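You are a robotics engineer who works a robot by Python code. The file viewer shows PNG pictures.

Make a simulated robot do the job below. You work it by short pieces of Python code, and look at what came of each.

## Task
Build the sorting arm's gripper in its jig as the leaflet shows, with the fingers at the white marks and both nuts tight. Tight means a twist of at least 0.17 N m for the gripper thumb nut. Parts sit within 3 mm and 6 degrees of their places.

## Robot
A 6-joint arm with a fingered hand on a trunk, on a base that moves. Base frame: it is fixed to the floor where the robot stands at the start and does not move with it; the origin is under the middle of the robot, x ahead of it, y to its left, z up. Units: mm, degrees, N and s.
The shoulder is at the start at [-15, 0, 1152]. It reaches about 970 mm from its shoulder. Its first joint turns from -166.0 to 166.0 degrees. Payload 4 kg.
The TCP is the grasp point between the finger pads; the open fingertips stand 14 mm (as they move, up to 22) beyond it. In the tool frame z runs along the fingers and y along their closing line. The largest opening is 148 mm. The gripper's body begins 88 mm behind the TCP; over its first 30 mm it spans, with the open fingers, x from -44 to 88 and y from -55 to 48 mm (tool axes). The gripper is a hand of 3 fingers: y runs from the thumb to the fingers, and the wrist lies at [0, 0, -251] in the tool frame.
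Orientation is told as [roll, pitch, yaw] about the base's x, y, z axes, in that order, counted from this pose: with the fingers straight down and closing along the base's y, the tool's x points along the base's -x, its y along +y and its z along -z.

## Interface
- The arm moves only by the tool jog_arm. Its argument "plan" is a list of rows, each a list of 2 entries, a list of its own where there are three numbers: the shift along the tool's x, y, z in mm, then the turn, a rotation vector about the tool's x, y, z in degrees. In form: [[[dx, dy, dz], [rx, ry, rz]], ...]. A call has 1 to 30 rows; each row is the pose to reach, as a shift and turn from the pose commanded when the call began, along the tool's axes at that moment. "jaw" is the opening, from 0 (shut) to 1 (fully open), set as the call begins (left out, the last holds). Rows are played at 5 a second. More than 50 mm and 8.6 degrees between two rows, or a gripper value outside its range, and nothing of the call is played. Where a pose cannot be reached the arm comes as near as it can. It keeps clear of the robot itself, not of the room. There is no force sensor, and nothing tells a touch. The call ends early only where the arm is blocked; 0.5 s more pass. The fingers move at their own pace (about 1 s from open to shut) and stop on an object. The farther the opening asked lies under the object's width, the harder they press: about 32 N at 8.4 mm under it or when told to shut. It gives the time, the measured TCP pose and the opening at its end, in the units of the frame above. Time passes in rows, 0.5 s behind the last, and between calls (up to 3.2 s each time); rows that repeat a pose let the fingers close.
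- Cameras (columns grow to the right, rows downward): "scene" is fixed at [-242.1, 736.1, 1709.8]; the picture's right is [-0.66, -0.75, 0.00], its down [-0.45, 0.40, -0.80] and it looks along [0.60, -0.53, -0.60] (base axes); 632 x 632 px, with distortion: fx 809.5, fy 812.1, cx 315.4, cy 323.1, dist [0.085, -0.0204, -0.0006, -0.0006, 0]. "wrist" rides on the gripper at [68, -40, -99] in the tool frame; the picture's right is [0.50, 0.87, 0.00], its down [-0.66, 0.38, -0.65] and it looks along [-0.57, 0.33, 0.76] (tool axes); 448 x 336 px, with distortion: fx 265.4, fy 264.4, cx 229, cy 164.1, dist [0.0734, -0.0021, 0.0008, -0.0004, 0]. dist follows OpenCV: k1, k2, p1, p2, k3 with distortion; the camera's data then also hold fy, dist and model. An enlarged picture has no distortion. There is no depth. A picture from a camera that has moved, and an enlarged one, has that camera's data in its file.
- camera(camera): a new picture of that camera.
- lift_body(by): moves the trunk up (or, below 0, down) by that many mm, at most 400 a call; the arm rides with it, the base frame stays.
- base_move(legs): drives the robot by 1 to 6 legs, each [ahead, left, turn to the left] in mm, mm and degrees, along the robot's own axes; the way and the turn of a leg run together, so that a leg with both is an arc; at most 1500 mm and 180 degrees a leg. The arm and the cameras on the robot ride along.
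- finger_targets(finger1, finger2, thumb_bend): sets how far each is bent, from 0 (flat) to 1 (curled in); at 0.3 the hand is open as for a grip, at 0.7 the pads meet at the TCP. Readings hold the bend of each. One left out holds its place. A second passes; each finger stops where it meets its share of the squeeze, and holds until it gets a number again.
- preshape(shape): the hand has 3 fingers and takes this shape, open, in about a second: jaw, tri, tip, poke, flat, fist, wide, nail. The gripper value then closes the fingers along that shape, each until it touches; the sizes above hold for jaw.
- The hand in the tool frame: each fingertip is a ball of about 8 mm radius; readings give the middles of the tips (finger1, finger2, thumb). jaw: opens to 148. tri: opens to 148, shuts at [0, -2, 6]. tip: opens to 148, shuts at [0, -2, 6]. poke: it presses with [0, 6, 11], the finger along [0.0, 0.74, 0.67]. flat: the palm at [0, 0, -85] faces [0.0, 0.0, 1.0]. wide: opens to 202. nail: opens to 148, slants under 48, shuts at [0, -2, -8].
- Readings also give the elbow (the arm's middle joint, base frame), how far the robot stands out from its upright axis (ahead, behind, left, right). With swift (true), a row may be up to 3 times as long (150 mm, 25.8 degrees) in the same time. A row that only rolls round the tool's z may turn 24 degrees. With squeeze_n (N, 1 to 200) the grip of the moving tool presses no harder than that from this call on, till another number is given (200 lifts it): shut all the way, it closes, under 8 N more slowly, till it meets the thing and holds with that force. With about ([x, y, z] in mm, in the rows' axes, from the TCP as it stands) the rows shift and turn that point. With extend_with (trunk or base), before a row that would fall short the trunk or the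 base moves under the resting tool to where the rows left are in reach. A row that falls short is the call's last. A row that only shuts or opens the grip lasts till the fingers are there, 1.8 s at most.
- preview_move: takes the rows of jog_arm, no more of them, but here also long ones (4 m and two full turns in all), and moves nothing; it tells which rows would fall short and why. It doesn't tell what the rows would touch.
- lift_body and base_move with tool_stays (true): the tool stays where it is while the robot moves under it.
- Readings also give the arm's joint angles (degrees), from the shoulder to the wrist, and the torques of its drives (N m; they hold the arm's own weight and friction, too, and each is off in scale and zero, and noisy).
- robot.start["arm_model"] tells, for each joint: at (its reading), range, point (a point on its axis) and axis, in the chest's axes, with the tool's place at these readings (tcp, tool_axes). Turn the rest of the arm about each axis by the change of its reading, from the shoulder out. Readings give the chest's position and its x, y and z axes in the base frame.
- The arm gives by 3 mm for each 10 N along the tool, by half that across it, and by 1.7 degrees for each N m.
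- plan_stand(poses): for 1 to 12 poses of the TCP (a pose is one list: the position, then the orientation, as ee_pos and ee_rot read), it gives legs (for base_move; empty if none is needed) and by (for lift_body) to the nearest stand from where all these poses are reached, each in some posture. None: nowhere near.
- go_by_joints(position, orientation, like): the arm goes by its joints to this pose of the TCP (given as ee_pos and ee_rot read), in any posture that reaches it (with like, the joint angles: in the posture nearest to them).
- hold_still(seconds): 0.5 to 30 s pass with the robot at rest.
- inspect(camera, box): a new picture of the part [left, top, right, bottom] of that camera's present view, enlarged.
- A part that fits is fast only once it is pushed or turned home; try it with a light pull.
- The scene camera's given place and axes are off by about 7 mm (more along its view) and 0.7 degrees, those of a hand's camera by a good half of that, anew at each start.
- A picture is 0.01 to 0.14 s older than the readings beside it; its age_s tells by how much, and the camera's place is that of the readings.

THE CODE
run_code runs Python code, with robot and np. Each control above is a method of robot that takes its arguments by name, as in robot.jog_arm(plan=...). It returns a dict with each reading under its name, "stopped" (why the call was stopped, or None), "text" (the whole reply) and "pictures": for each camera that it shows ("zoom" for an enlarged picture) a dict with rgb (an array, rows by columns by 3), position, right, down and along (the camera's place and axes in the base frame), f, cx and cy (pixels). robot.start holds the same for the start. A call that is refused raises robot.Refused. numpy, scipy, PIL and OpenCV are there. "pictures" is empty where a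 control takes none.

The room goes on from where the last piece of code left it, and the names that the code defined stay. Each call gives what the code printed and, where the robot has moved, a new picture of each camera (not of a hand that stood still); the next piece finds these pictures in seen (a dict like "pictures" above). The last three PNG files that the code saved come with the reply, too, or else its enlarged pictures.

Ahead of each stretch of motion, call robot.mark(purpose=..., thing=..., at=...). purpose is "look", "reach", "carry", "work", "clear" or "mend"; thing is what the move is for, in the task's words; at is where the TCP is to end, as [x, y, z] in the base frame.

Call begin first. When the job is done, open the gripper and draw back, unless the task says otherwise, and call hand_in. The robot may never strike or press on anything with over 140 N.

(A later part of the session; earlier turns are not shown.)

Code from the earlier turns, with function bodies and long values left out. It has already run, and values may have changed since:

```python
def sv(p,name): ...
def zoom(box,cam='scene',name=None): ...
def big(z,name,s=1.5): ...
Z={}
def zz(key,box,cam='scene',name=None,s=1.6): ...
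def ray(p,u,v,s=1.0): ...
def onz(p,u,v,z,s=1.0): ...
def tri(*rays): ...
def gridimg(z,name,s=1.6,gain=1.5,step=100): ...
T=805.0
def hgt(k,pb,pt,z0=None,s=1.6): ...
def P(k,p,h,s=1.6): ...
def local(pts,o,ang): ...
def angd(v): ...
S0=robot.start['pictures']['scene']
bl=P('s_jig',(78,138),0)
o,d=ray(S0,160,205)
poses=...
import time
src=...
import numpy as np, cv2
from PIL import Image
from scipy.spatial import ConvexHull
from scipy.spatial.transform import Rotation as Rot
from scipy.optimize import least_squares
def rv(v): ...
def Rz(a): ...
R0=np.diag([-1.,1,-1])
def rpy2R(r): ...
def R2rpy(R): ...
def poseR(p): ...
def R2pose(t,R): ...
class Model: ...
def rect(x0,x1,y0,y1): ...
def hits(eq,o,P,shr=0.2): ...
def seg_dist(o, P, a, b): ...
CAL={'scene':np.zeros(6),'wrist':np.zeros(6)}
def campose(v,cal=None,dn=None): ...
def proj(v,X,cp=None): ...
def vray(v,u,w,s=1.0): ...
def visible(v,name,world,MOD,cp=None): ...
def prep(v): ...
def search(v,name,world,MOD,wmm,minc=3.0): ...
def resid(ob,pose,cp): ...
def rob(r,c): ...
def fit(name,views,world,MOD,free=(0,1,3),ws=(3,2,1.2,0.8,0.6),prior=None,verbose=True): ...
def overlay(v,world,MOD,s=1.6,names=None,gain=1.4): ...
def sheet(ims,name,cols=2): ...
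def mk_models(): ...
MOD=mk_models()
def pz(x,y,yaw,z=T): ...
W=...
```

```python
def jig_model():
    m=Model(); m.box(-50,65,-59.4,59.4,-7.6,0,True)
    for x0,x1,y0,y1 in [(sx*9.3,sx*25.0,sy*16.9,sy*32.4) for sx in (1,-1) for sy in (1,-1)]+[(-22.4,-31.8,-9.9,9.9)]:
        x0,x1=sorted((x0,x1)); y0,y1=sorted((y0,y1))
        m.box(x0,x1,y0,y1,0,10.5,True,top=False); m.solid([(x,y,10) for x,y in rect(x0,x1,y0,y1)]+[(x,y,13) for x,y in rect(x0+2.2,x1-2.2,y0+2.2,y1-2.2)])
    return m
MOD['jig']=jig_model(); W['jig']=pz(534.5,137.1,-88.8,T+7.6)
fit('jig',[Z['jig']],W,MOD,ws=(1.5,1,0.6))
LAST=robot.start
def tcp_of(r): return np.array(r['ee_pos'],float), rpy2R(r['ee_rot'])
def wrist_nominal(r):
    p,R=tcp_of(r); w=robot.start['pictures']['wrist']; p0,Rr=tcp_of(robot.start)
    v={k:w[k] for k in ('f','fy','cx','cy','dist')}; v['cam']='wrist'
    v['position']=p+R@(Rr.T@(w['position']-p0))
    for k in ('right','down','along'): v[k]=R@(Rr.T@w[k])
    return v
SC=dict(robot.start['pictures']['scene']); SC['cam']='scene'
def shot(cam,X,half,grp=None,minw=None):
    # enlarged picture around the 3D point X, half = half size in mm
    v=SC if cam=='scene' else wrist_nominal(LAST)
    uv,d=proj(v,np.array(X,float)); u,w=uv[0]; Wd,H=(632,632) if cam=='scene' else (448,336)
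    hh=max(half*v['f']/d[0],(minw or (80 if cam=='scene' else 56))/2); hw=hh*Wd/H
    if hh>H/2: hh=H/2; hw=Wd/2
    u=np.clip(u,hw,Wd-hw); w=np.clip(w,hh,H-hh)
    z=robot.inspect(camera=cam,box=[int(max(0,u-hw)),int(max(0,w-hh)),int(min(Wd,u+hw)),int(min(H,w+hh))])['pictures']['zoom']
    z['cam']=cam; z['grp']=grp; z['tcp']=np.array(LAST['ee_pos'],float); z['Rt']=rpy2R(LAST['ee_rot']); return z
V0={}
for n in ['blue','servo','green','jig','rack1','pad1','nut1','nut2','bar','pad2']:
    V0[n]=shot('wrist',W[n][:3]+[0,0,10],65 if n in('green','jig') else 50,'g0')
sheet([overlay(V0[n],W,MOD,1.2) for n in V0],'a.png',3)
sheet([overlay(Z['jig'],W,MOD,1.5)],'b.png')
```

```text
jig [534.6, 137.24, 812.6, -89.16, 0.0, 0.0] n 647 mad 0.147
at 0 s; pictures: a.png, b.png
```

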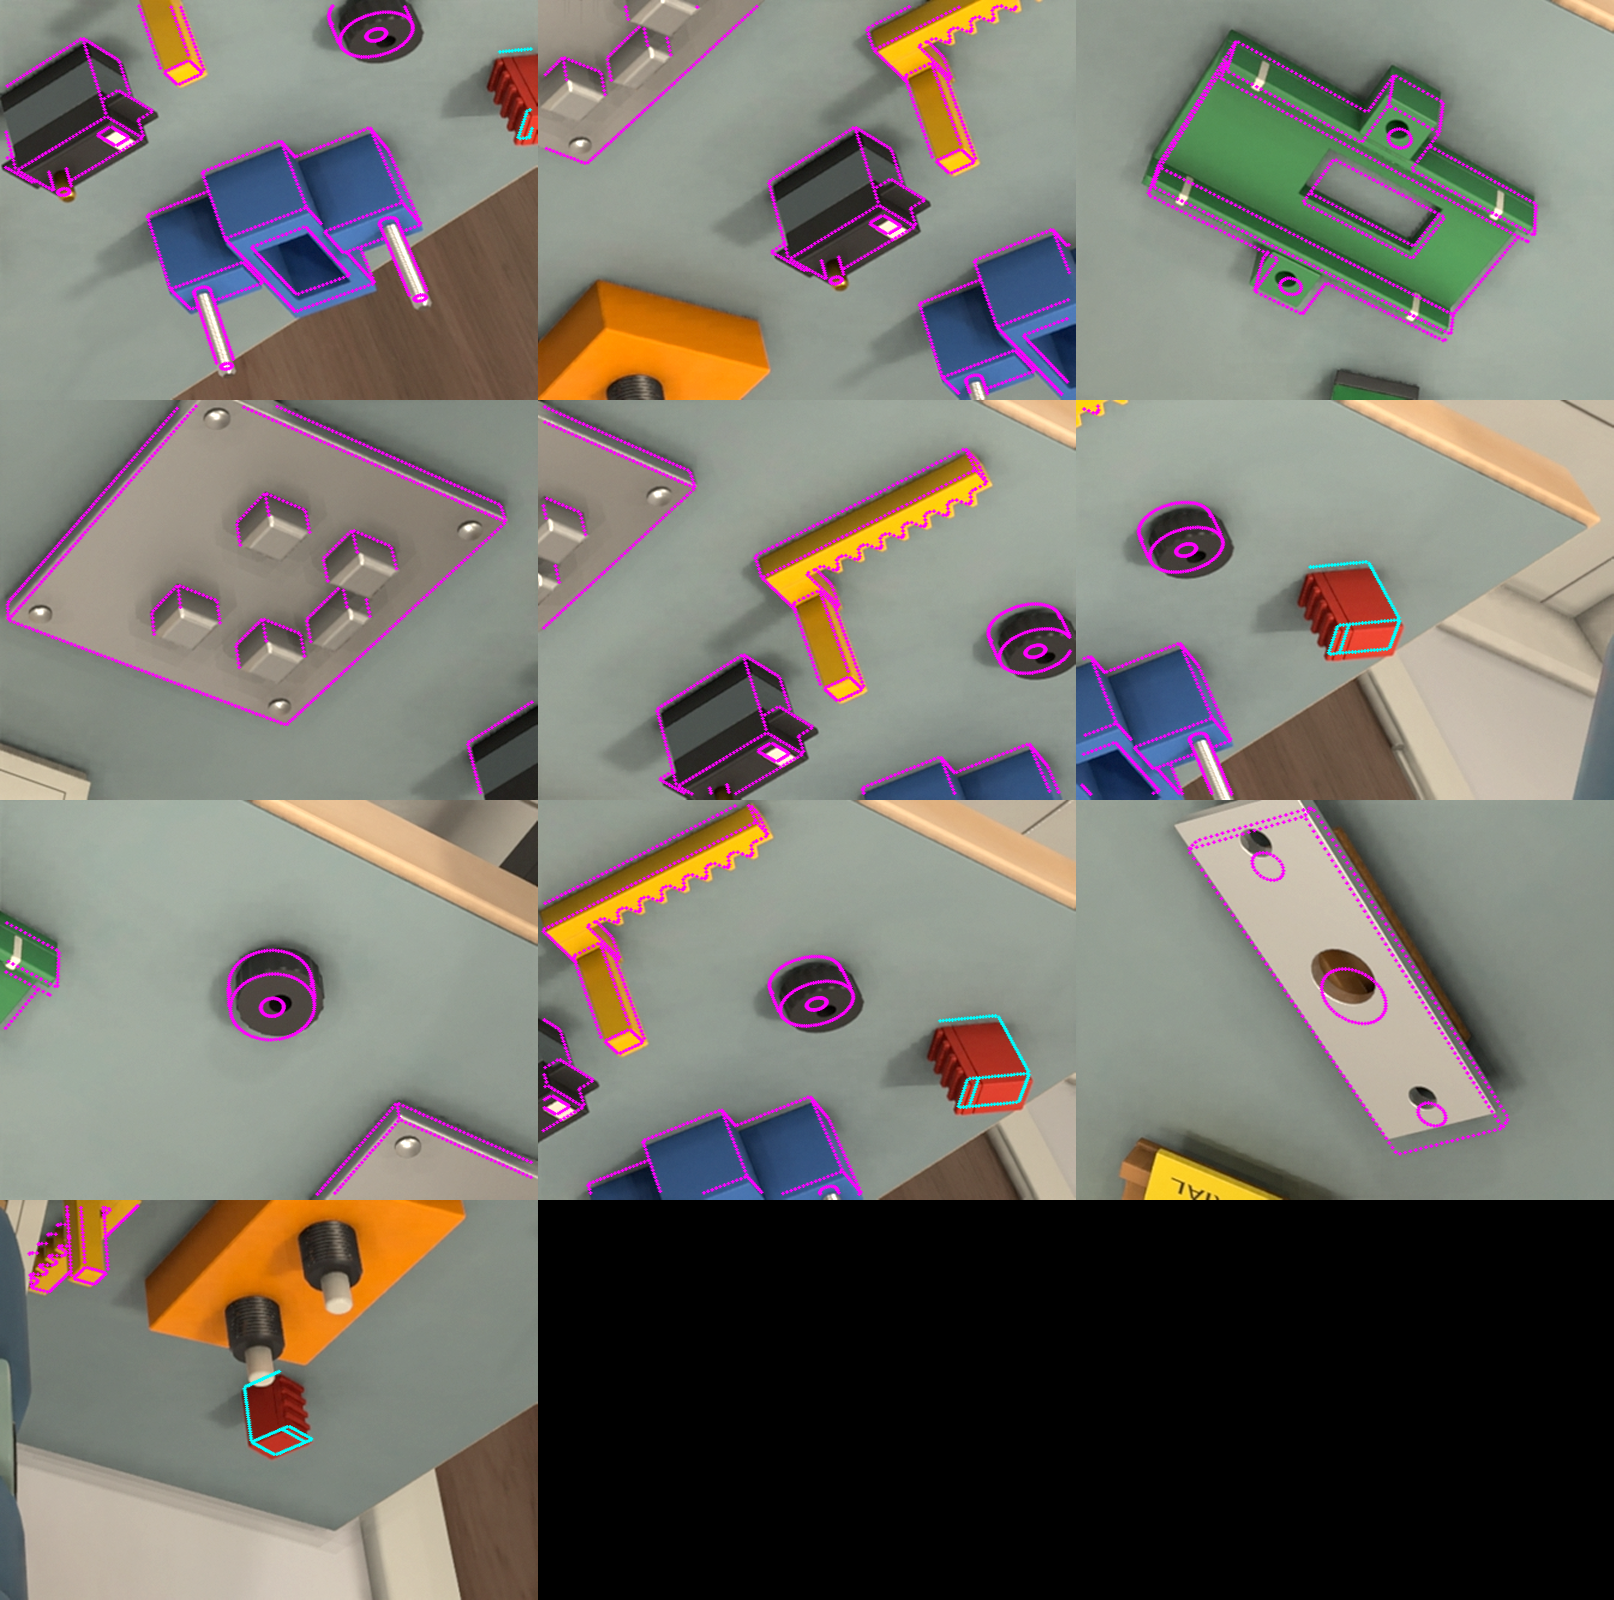

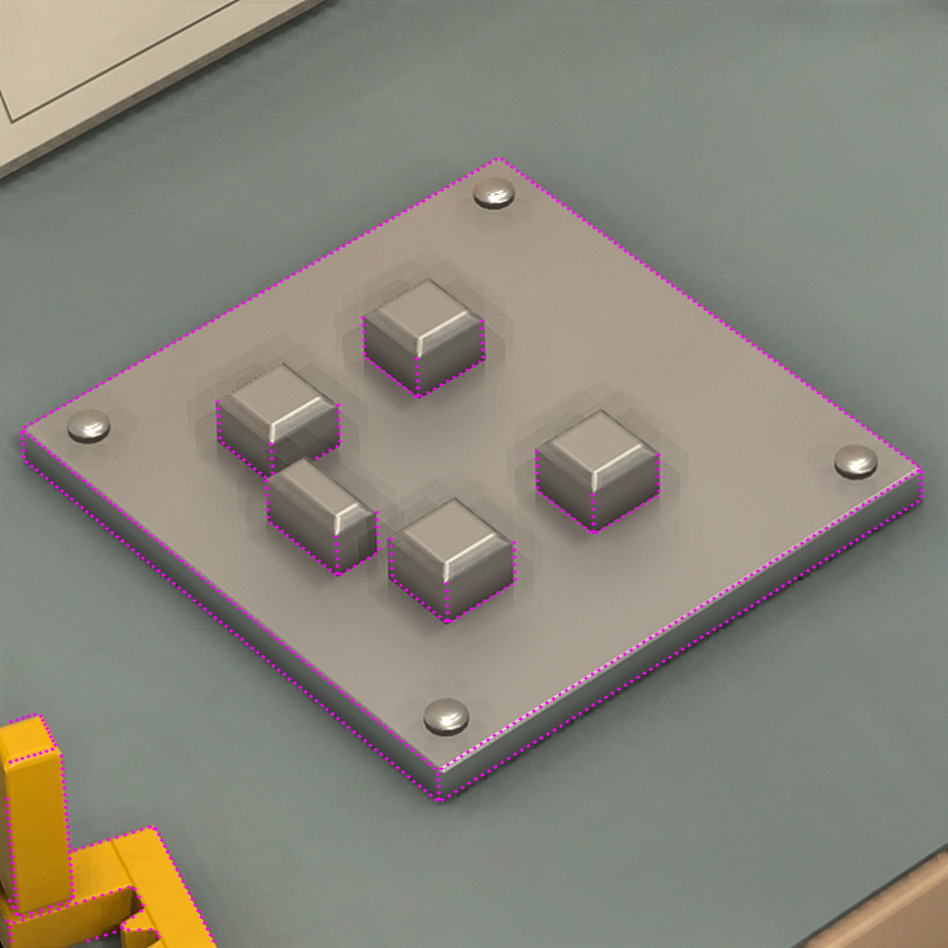

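```python
src2=r'''
DN={}
def bundle(items,world,ws=(3,1.5,0.8),zfree=('bar',),verbose=True,fixcal=False,dnp=(0.3,0.06)):
    # items: (view, names to measure); parts stand on the table (height TT) unless in zfree
    global TT
    names=sorted({n for v,ns in items for n in ns}); grps=sorted({v['grp'] for v,_ in items if v['cam']=='wrist'})
    for g in grps: DN.setdefault(g,np.zeros(6))
    off={n:world[n][2]-TT for n in names}
    for w in ws:
        obs=[]
        for v,ns in items:
            if v['cam']=='wrist': v['dn']=DN[v['grp']]
            sub={n:world[n] for n in v.get('present',world) if n in world}
            for n in ns:
                o=search(v,n,sub,MOD,w)
                if o:
                    k=max(1,len(o['P'])//150)
                    for q in ('P','n','m','sc','w'): o[q]=o[q][::k]
                    obs.append(o)
        x0=np.concatenate([CAL['scene'],CAL['wrist'],[TT]]+[[world[n][0],world[n][1],world[n][3],off[n]] for n in names]+[DN[g] for g in grps])
        def unpack(x):
            cal={'scene':x[:6],'wrist':x[6:12]}; ps={}
            for i,n in enumerate(names):
                q=x[13+4*i:17+4*i]; ps[n]=np.array([q[0],q[1],x[12]+q[3],q[2],world[n][4],world[n][5]])
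            k=13+4*len(names); return cal,ps,{g:x[k+6*i:k+6*i+6] for i,g in enumerate(grps)}
        def f(x):
            cal,ps,dn=unpack(x); r=[]; cache={}
            for o in obs:
                v=o['v']; key=(v['cam'],v.get('grp') if v['cam']=='wrist' else 0)
                if key not in cache: cache[key]=campose(v,cal,dn[v['grp']] if v['cam']=='wrist' else None)
                r.append(rob(resid(o,ps[o['name']],cache[key]),max(0.2,w/4))*o['w']/0.25/np.sqrt(max(len(o['P']),20)/20))
            r+= [x[:3]/[4,4,7],x[3:6]/0.5,x[6:9]/2.5,x[9:12]/0.3]
            for i,n in enumerate(names):
                r.append([(x[16+4*i]-off[n])/(5 if n in zfree else 0.05),(x[15+4*i]-world[n][3])/(0.01 if 'nut' in n else 10)])
            for g in grps: r.append(dn[g]/np.repeat(dnp if g!='g0' else G0P,3))
            return np.concatenate(r)
        s=least_squares(f,x0,method='lm',max_nfev=12*len(x0)); cal,ps,dn=unpack(s.x)
        CAL.update({k:c.copy() for k,c in cal.items()}); TT=s.x[12]
        for i,n in enumerate(names):
            world[n]=ps[n]
            if n in zfree: off[n]=s.x[16+4*i]
        DN.update({g:d.copy() for g,d in dn.items()})
    for v,_ in items:
        if v['cam']=='wrist': v['dn']=DN[v['grp']]
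    if verbose:
        sd=np.sqrt(np.diag(np.linalg.inv(s.jac.T@s.jac)))
        with np.printoptions(precision=2):
            print('scene',CAL['scene'],sd[:6]); print('wrist',CAL['wrist'],sd[6:12]); print('T',round(TT,2),round(sd[12],2))
            for i,n in enumerate(names): print(n,world[n][:4],sd[13+4*i:15+4*i])
            for g in grps: print(g,DN[g])
            print('mad',[(o['v'].get('grp') if o['v']['cam']=='wrist' else 's',o['name'],round(float(np.median(abs(resid(o,world[o['name']],campose(o['v']))))),2)) for o in obs if np.median(abs(resid(o,world[o['name']],campose(o['v']))))>0.2])
AM=robot.start['arm_model']; JI=[0,1,3,4,5,6]
def fk(q,chest):
    R=np.eye(3); t=np.zeros(3); pts=[]
    for i in JI:
        a=np.array(AM['axis'][i]); a=a/np.linalg.norm(a); c=np.array(AM['point'][i]); pts.append(R@c+t)
        Q=rv(a*(q[i]-AM['at'][i])); t=R@(c-Q@c)+t; R=R@Q
    cp,cR=chest
    return cp+cR@(R@np.array(AM['tcp'])+t), cR@R@np.array(AM['tool_axes']).T, [cp+cR@p for p in pts]
def chest_of(r): return np.array(r['chest position'],float),np.array(r['chest axes'],float).T
def ik(p,R,q0,chest):
    def f(x):
        q=np.zeros(7); q[JI]=x; a,B,_=fk(q,chest); return np.concatenate([a-p,200*Rot.from_matrix(B@R.T).as_rotvec(),1e-3*(x-np.array(q0)[JI])])
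    s=least_squares(f,np.array(q0,float)[JI]); q=np.zeros(7); q[JI]=s.x; return q,np.linalg.norm(s.fun[:6])
'''
exec(src2); TT=T; G0P=(0.3,0.06)
W['bar'][:2]+=[-3,-3]
fit('bar',[V0['bar']],W,MOD,ws=(4,2,1))
W['bar'][:3]=[500.5,-267.9,815]
for n in W: Z[n]['grp']=None
items=[(Z[n],[n]) for n in W]+[(V0[n],[n]) for n in V0 if n!='bar']
t=time.time(); bundle(items,W,ws=(3,1.5)); 
items.append((V0['bar'],['bar'])); bundle(items,W,ws=(3,1.5,0.8)); print(time.time()-t)
print(fk(robot.start['joint angles'],chest_of(robot.start))[0])
sheet([overlay(V0[n],W,MOD,1.2) for n in list(V0)[:9]],'a.png',3)
```

```text
bar [496.0, -271.19, 815.0, -44.86, 0.0, 0.0] n 332 mad 0.231
scene [-2.31 -0.87 -2.37 -0.04  0.39 -0.  ] [3.15 2.62 2.9  0.06 0.16 0.12]
wrist [-0.32 -0.92 -0.21  0.12  0.26 -0.2 ] [2.29 2.28 2.31 0.07 0.15 0.15]
T 808.84 2.27
bar [ 492.46 -271.35  817.46  -44.59] [3.25 3.87]
blue [559.68 381.74 808.81  68.82] [2.6  2.87]
green [ 492.03 -104.2   808.8    85.31] [2.35 2.7 ]
jig [526.21 135.   816.4  -89.16] [2.34 2.77]
nut1 [448.41  12.26 808.9   -0.  ] [2.3  2.62]
nut2 [468.12 336.92 808.89  -0.  ] [2.52 2.69]
pad1 [460.22 409.62 808.81 -51.4 ] [2.64 2.69]
pad2 [810.75 352.02 808.84 164.44] [2.65 3.44]
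pinion [854.29 193.17 808.84  -2.38] [2.49 3.55]
rack1 [489.05 254.52 808.79 162.17] [2.42 2.71]
rack2 [711.61 187.79 808.83   3.08] [2.43 3.19]
servo [559.33 267.9  808.89 171.17] [2.44 2.85]
g0 [-0.01 -0.01 -0.01  0.    0.    0.01]
mad [('s', 'servo', 0.25), ('s', 'jig', 0.23), ('s', 'nut1', 0.45), ('g0', 'blue', 0.23), ('g0', 'servo', 0.45), ('g0', 'jig', 0.42), ('g0', 'nut1', 0.28), ('g0', 'nut2', 0.77)]
scene [-2.44 -1.45 -3.31 -0.07  0.39 -0.02] [3.17 2.67 2.94 0.07 0.16 0.12]
wrist [-0.3  -1.13 -0.06  0.11  0.28 -0.2 ] [2.29 2.28 2.32 0.07 0.15 0.15]
T 808.66 2.27
bar [ 490.64 -268.88  819.5   -44.55] [2.55 2.74]
blue [559.64 382.11 808.62  68.85] [2.6  2.89]
green [ 492.02 -104.13  808.61   85.36] [2.34 2.7 ]
jig [526.16 135.19 816.21 -89.08] [2.33 2.78]
nut1 [448.36  12.62 808.75  -0.  ] [2.29 2.62]
nut2 [468.09 337.2  808.74  -0.  ] [2.52 2.7 ]
pad1 [460.17 409.98 808.62 -51.49] [2.64 2.71]
pad2 [810.8  352.48 808.67 164.49] [2.65 3.45]
pinion [854.26 193.55 808.66  -2.55] [2.48 3.56]
rack1 [489.01 254.78 808.59 162.17] [2.41 2.72]
rack2 [711.61 188.13 808.66   3.14] [2.42 3.2 ]
servo [559.27 268.14 808.74 171.14] [2.44 2.86]
g0 [-0.01 -0.01 -0.01  0.    0.    0.01]
mad [('s', 'servo', 0.21), ('s', 'nut1', 0.47), ('g0', 'blue', 0.21), ('g0', 'servo', 0.45), ('g0', 'jig', 0.39), ('g0', 'nut1', 0.21), ('g0', 'nut2', 0.83)]
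15.374252557754517
[ 254.5 -150.5 1137.9]
at 0 s; pictures: a.png
```

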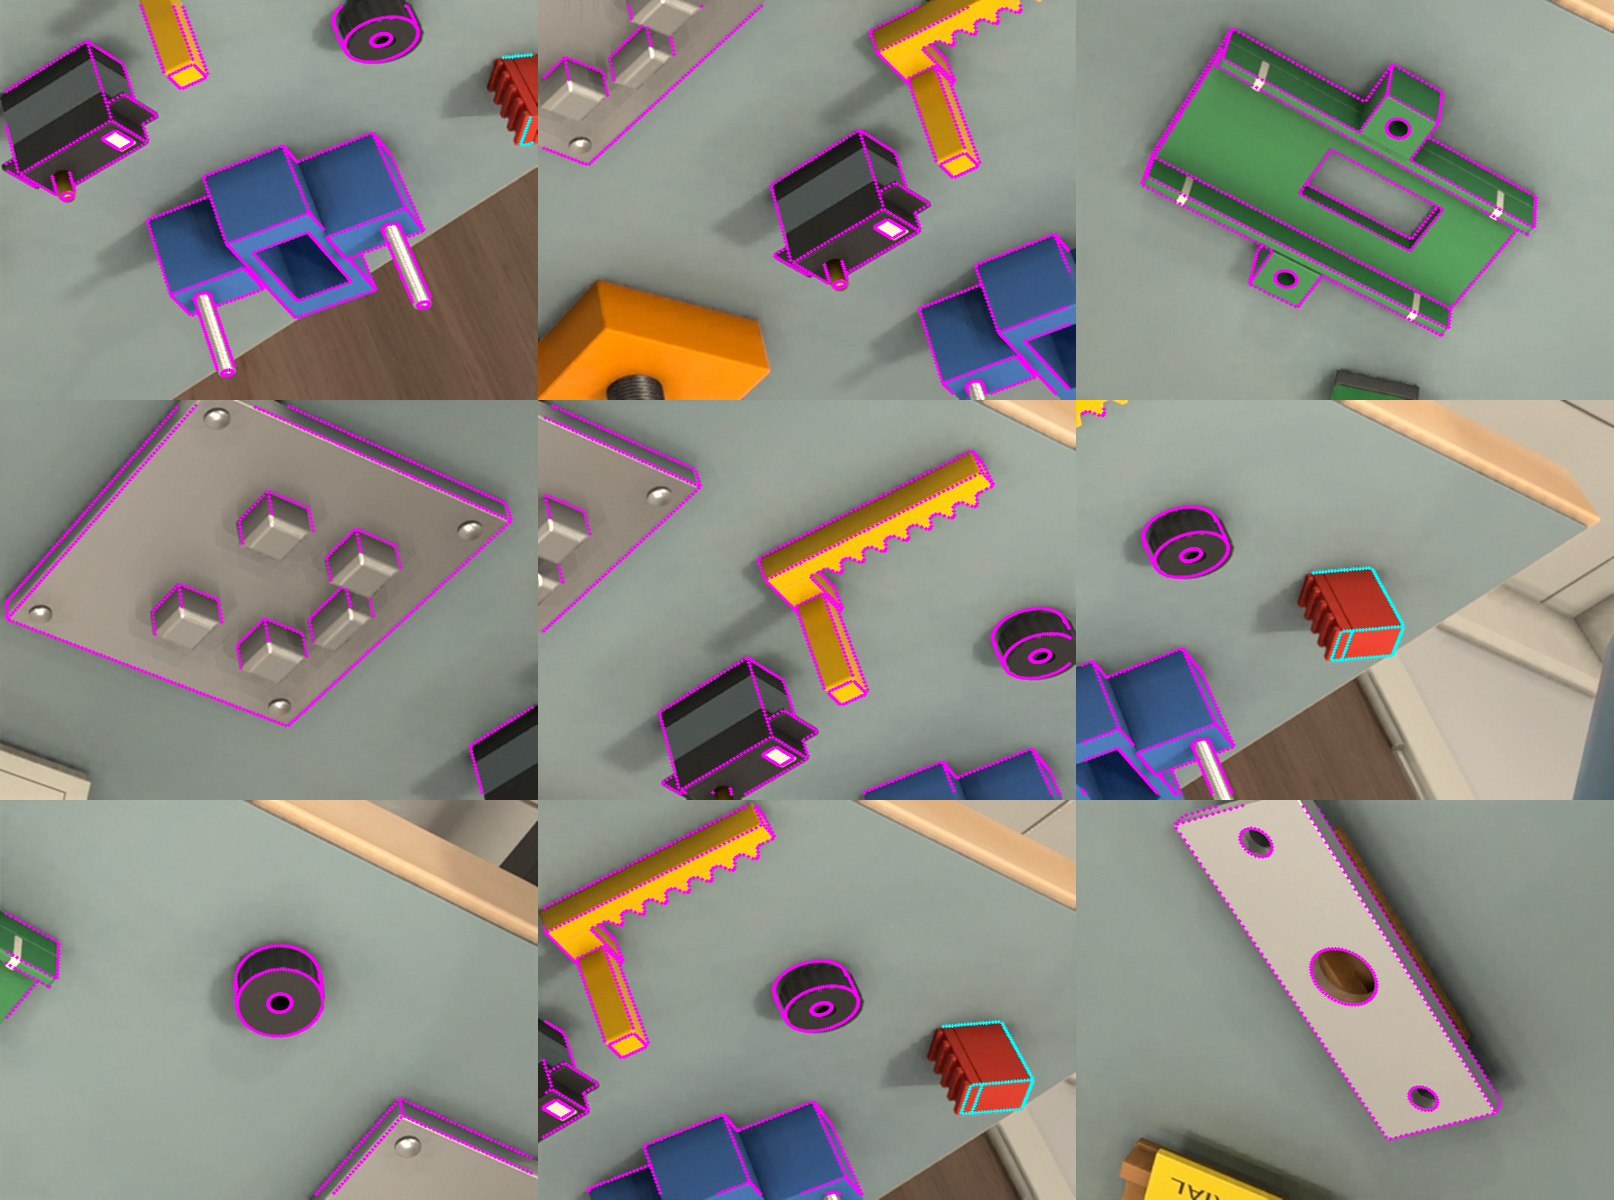

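```python
robot.mark(purpose='reach',thing='blue holder of the gripper',at=[560,385,845])
LAST=robot.base_move(legs=[[200,120,0]]); print(LAST['text'])
```

```text
clock: 2.1
ee_pos: [453.9, -29.5, 1137.4]
ee_rot: [-0.1, 0.0, 0.2]
finger_gap: 148.2
shape: jaw
bend: [0.3, 0.3, 0.3]
fingertips: [[71.2, 41.1, 5.7], [-70.7, 41.4, 6.4], [1.1, -82.5, 6.0]]
joint angles: [31.8, -12.3, 0.0, 127.2, 3.5, 60.2, -123.4]
joint torques: [-0.11, -5.17, 0.22, -6.9, -0.06, -0.04, 0.04]
elbow: [183.2, 142.7, 1528.9]
trunk travel left (down, up): [-299.0, 18.0]
robot x, y, heading: [196.2, 124.9, 0.5]
stands out: [337.0, 260.0, 349.0, 260.0]
chest position: [155.2, 121.5, 1156.0]
chest axes: [[0.9949, 0.0032, -0.1008], [-0.0033, 1.0, -0.0002], [0.1008, 0.0006, 0.9949]]
at 2 s; pictures: scene, wrist
```

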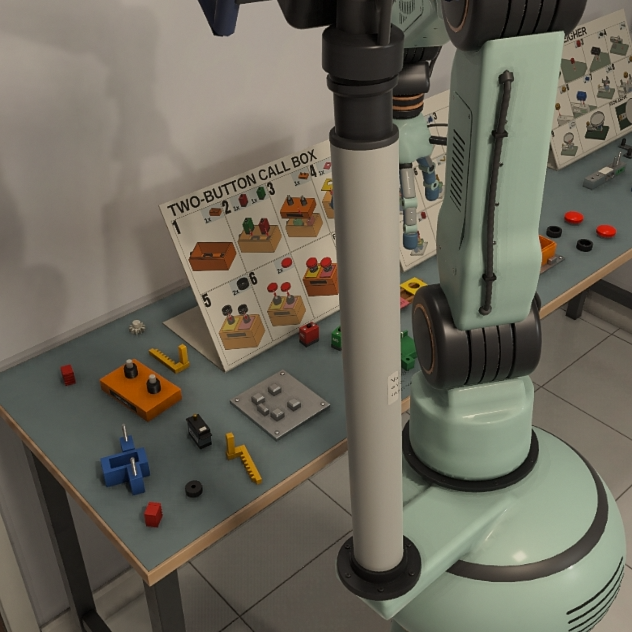

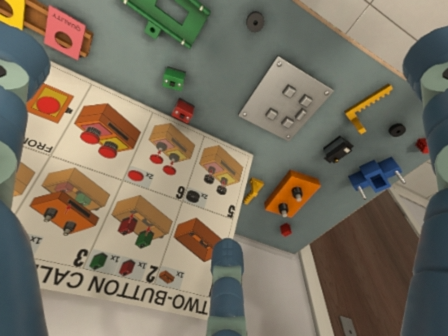

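```python
print(seen['wrist']['position'],wrist_nominal(LAST)['position'],seen['wrist']['along']*1000,wrist_nominal(LAST)['along']*1000)
V1={}
for n in ['blue','servo','jig','rack1','nut1','nut2','pad2','rack2']:
    V1[n]=shot('wrist',W[n][:3]+[0,0,10],65 if n in('green','jig') else 45,'g1')
items+=[(V1[n],[n]) for n in V1]
G0P=(0.8,0.12)
bundle(items,W,ws=(3,1.5,0.8),zfree=('bar','nut1','nut2'),dnp=(0.5,0.1))
sheet([overlay(V1[n],W,MOD,1.2) for n in list(V1)[:9]],'a.png',3)
```

```text
[ 385.5  -68.9 1235.6] [ 386.2  -67.5 1235.6] [ 564.1  330.2 -756.9] [ 564.4  326.6 -758.2]
scene [-2.82 -2.88 -0.89 -0.09  0.45  0.04] [2.9  2.42 2.66 0.05 0.13 0.1 ]
wrist [ 0.2  -1.53 -0.06  0.11  0.04 -0.16] [2.28 2.22 2.28 0.09 0.13 0.13]
T 808.33 2.27
bar [ 491.03 -270.71  819.34  -44.67] [2.53 2.47]
blue [561.28 379.71 808.28  68.76] [2.43 2.53]
green [ 492.81 -105.95  808.28   85.23] [2.36 2.44]
jig [527.47 132.75 815.86 -89.2 ] [2.3  2.47]
nut1 [448.47  10.64 809.91  -0.  ] [2.3  2.39]
nut2 [468.5  335.48 809.92  -0.  ] [2.39 2.43]
pad1 [461.86 407.74 808.27 -51.26] [2.44 2.43]
pad2 [812.38 349.66 808.34 164.37] [2.48 2.89]
pinion [855.53 190.73 808.33  -2.6 ] [2.4  2.96]
rack1 [490.31 252.63 808.25 162.14] [2.33 2.44]
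rack2 [713.03 185.37 808.33   3.38] [2.35 2.72]
servo [560.58 266.27 808.46 171.  ] [2.34 2.52]
g0 [ 0.42 -0.35  0.32  0.04  0.05  0.03]
g1 [-0.21  0.12 -0.16 -0.04 -0.03 -0.01]
mad [('s', 'servo', 0.46), ('g0', 'servo', 0.33), ('g0', 'jig', 0.22), ('g1', 'blue', 0.21), ('g1', 'jig', 0.22)]
at 2 s; pictures: a.png
```

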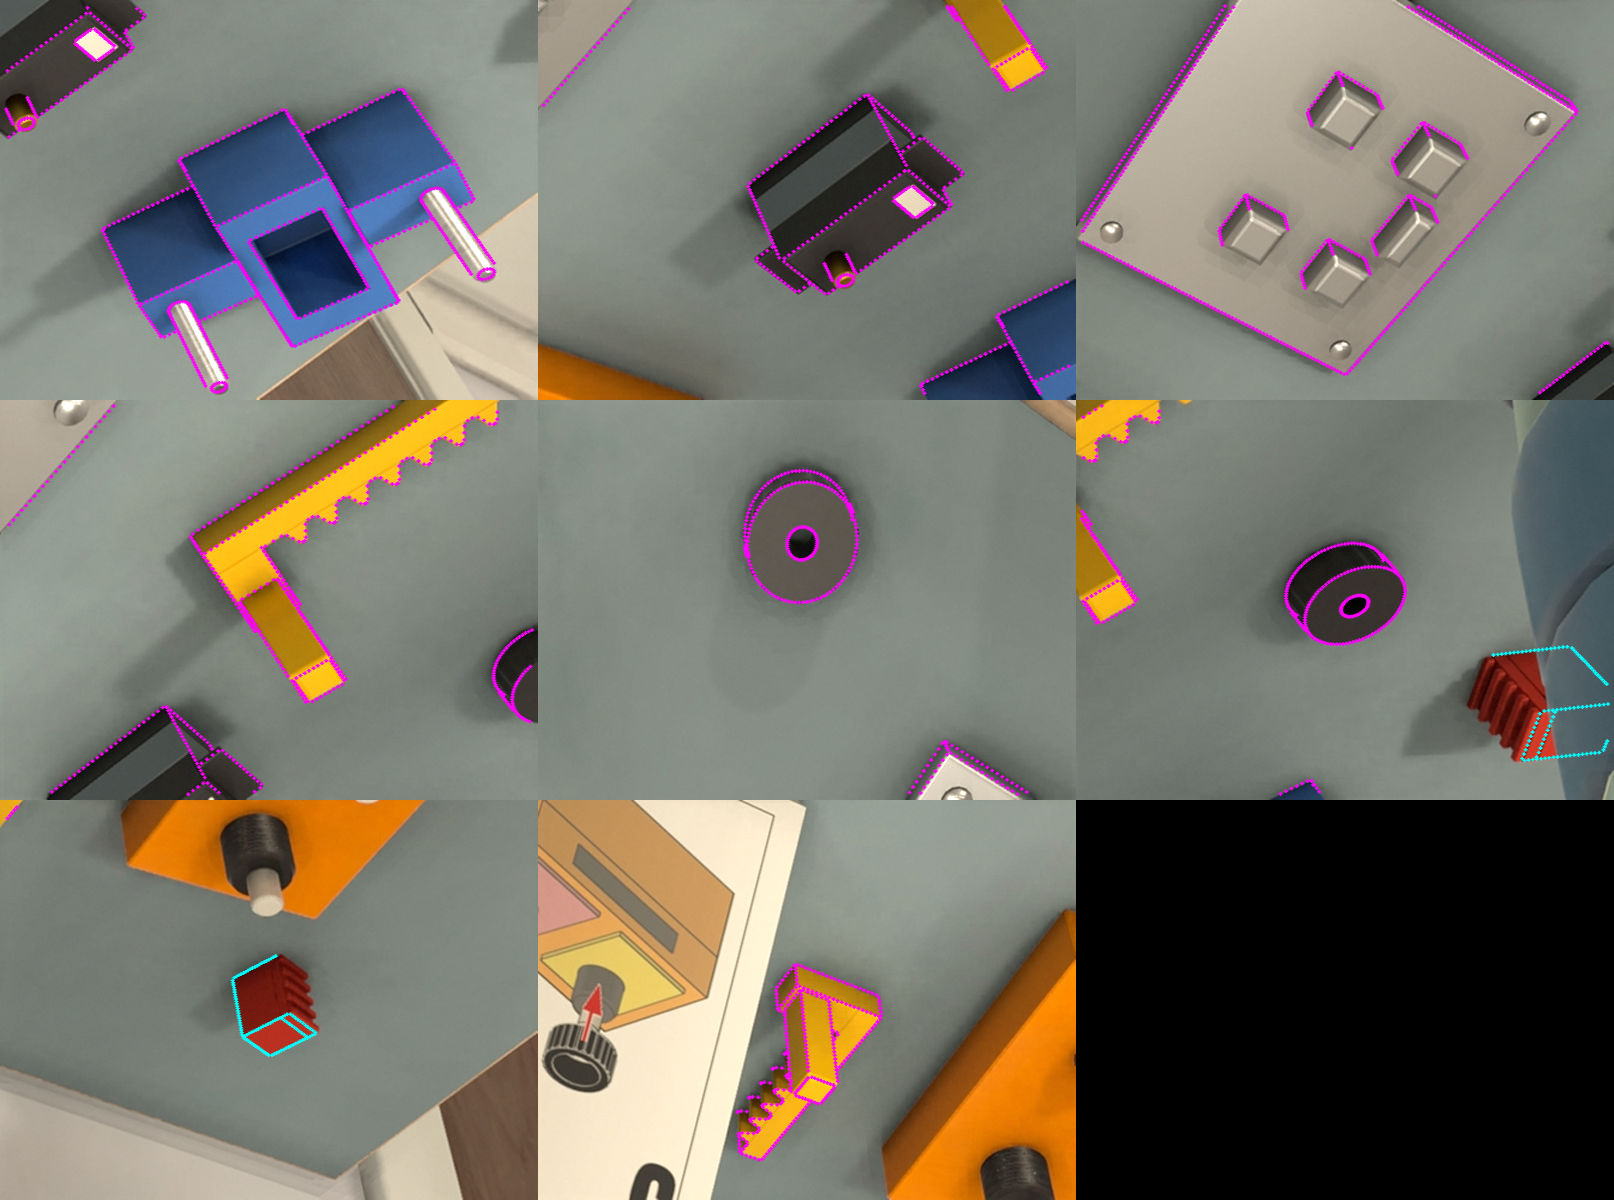

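```python
src3=r'''
LOG=[]
def Ryaw(psi,tx=0,ty=0): return rv([tx,ty,0])@Rz(psi)@R0
def yaw_of(R): return R2pose(np.zeros(3),R@R0)[3]
CMD={}
def set_cmd(p,psi,tx=0,ty=0): CMD['x']=np.array([*p,psi,tx,ty],float)
def X2(x): return x[:3],Ryaw(x[3],x[4],x[5])
def path(wps,vmax=42,wmax=8.0,blend=25,ease=2.5,vend=None):
    # wps: poses [x,y,z,yaw,tx,ty]; corners are rounded; returns poses per row
    X=[CMD['x'].copy()]+[np.array(list(w)+[0]*(6-len(w)),float) for w in wps]
    pts=[X[0]]
    for i in range(1,len(X)-1):
        a,b,c=X[i-1],X[i],X[i+1]
        la=np.linalg.norm((b-a)[:3]); lc=np.linalg.norm((c-b)[:3])
        if blend<=0 or la<1e-6 or lc<1e-6: pts.append(b); continue
        p=b+(a-b)*min(0.45,blend/la); q=b+(c-b)*min(0.45,blend/lc)
        for t in np.linspace(0,1,9): pts.append((1-t)**2*p+2*t*(1-t)*b+t*t*q)
    pts.append(X[-1]); pts=np.array(pts); d=np.diff(pts,axis=0)
    c=np.maximum(np.linalg.norm(d[:,:3],axis=1)/vmax,np.linalg.norm(d[:,3:],axis=1)/wmax)+1e-9
    s=np.concatenate([[0],np.cumsum(c)]); L=s[-1]
    n=max(1,int(np.ceil(L)))
    while True:
        k=np.arange(n)+0.5; w=np.minimum(1,np.minimum((k+0.3)/ease,(n-k+0.1)/ease)) if ease>0 else np.ones(n)
        if w.sum()>=L or n>200: break
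        n+=1
    u=np.cumsum(w)/w.sum()*L
    return [np.array([np.interp(t,s,pts[:,j]) for j in range(6)]) for t in u]
def rows_of(P):
    p0,Rr=X2(CMD['x']); out=[]
    for x in P:
        p,R=X2(x); out.append([(Rr.T@(p-p0)).round(3).tolist(),np.degrees(Rot.from_matrix(Rr.T@R).as_rotvec()).round(3).tolist()])
    return out
def report(r,full=False):
    x=CMD['x']; p,R=tcp_of(r); pc,Rc=X2(x)
    e=np.degrees(Rot.from_matrix(R@Rc.T).as_rotvec())
    with np.printoptions(precision=2):
        print('t',r['clock'],'stopped',r['stopped'],'cmd',x,'dpos',p-pc,'drot',e)
    print('   gap',r['finger_gap'],r['shape'],'bend',r['bend'],'tips',r['fingertips'],'q',r['joint angles'],'tq',r['joint torques'])
    if full or r['stopped']: print(r['text'])
def play(P,quiet=False,**kw):
    global LAST
    P=list(P)
    while P:
        n=len(P) if len(P)<=30 else int(np.ceil(len(P)/np.ceil(len(P)/30)))
        Q,P=P[:n],P[n:]
        r=robot.jog_arm(plan=rows_of(Q),**kw); LAST=r; CMD['x']=Q[-1].copy()
        LOG.append((CMD['x'].copy(),{k:v for k,v in r.items() if k!='pictures'},{k:v for k,v in r['pictures'].get('wrist',{}).items() if k!='rgb'}))
        if not quiet or r['stopped']: report(r)
        if r['stopped']: break
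        kw.pop('jaw',None)
    return r
def go(wps,vmax=42,wmax=8.0,blend=25,ease=2.5,hold=0,**kw):
    P=path(wps,vmax,wmax,blend,ease); return play(P+[P[-1]]*hold,**kw)
def pre(wps,**k):
    P=path(wps,**k); i=np.unique(np.linspace(0,len(P)-1,min(len(P),30)).round().astype(int))
    print(len(P),'rows;',robot.preview_move(plan=rows_of([P[j] for j in i]))['text'])
'''
exec(src3)
print(fk(LAST['joint angles'],chest_of(LAST))[0], R2rpy(fk(LAST['joint angles'],chest_of(LAST))[1]))
set_cmd([453.8,-29.7,1137.3],0.15)
wp=[[562.5,382.7,925,-21.2]]
pre(wp)
go(wp,jaw=0.47)
```

```text
[ 454.7  -28.7 1139.3] [-0.  -0.   0.2]
14 rows; every row is in reach
fingertips at the last pose, as now bent (base frame): [[511.0, 447.0, 920.0], [643.0, 396.0, 920.0], [532.0, 307.0, 920.0]]
t 5.4 stopped None cmd [562.5 382.7 925.  -21.2   0.    0. ] dpos [-0.3 -0.5  0.3] drot [-0.19  0.07  0.  ]
   gap 69.4 jaw bend [0.51, 0.51, 0.51] tips [[37.0, 20.4, 6.1], [-37.0, 20.3, 5.9], [0.3, -42.9, 5.5]] q [-34.9, 28.7, 0.0, 113.1, -6.2, 33.7, -28.7] tq [-0.42, -15.88, 0.05, -4.91, 0.15, 0.01, -0.05]
at 5 s; pictures: scene, wrist
```

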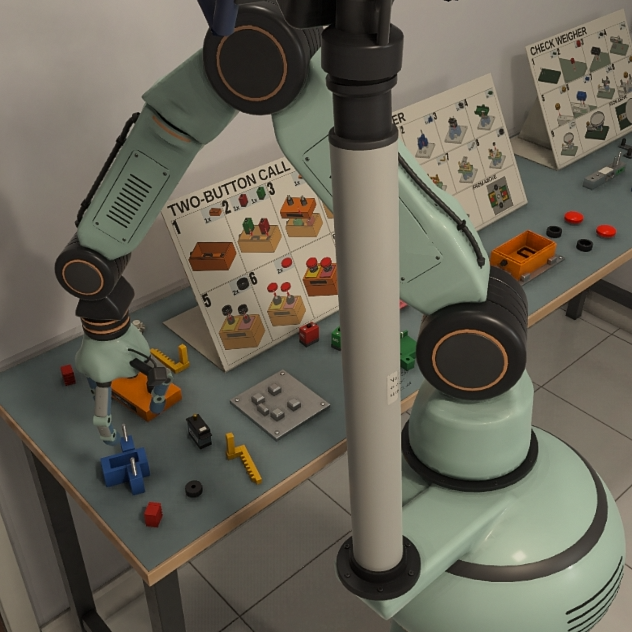

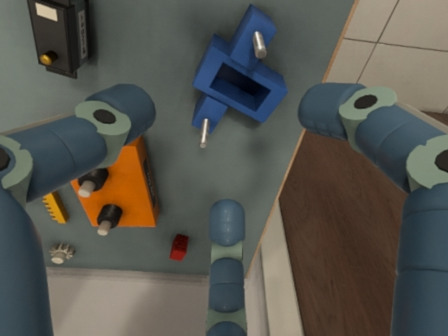

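```python
V2={}
for n,h in [('blue',55),('servo',32),('pad2',25),('pinion',25),('rack2',45)]:
    V2[n]=shot('wrist',W[n][:3]+[0,0,18],h,'g2')
print({k:v for k,v in V2['blue'].items() if k in('position','along','right','down')}, wrist_nominal(LAST)['position'])
items+=[(V2[n],[n]) for n in ('blue','servo','pad2','pinion')]
bundle(items,W,ws=(3,1.5,0.8),zfree=('bar','nut1','nut2'),dnp=(0.5,0.1))
sheet([overlay(V2[n],W,MOD,1.5) for n in list(V2)[:4]],'a.png',2)
H2=shot('scene',[562,383,965],75); gridimg(H2,'b.png')
HW2=zz('hw2',[0,0,448,336],'wrist'); HW2['cam']='wrist'; HW2['tcp']=np.array(LAST['ee_pos']); gridimg(HW2,'c.png',2.5)
```

```text
{'position': array([ 482.9,  371.4, 1023.7]), 'right': array([-0.2,  1. , -0. ]), 'down': array([0.7, 0.1, 0.7]), 'along': array([ 0.6,  0.1, -0.8])} [ 485.4  371.7 1023.6]
scene [-5.18 -4.44 -0.34 -0.1   0.45 -0.01] [2.69 2.1  2.27 0.04 0.08 0.06]
wrist [-2.54  0.04  1.94  0.09  0.17 -0.23] [1.74 1.89 2.01 0.07 0.08 0.09]
T 808.18 2.24
bar [ 494.18 -270.63  819.55  -44.61] [1.76 1.73]
blue [564.2  380.42 808.12  68.99] [1.69 1.69]
green [ 496.08 -105.96  808.13   85.27] [1.63 1.72]
jig [530.57 132.99 815.68 -89.15] [1.62 1.68]
nut1 [451.72  10.64 809.7   -0.  ] [1.61 1.74]
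nut2 [471.39 335.95 809.78  -0.  ] [1.68 1.74]
pad1 [464.69 408.31 808.12 -51.2 ] [1.72 1.76]
pad2 [815.37 350.42 808.19 164.42] [1.7  1.59]
pinion [858.55 191.37 808.18  -2.39] [1.66 1.57]
rack1 [493.32 252.98 808.09 162.18] [1.64 1.71]
rack2 [716.12 185.87 808.17   3.44] [1.63 1.6 ]
servo [563.62 266.73 808.35 171.43] [1.64 1.68]
g0 [ 0.51 -0.15  0.67  0.03  0.06 -0.02]
g1 [-0.12  0.49 -0.06  0.01 -0.01 -0.06]
g2 [-0.17 -0.46 -0.26 -0.04 -0.01  0.12]
mad [('s', 'servo', 0.38), ('s', 'jig', 0.2), ('g0', 'servo', 0.31), ('g0', 'jig', 0.23), ('g1', 'blue', 0.2), ('g1', 'jig', 0.27), ('g2', 'pinion', 0.47)]
at 5 s; pictures: a.png, b.png, c.png
```

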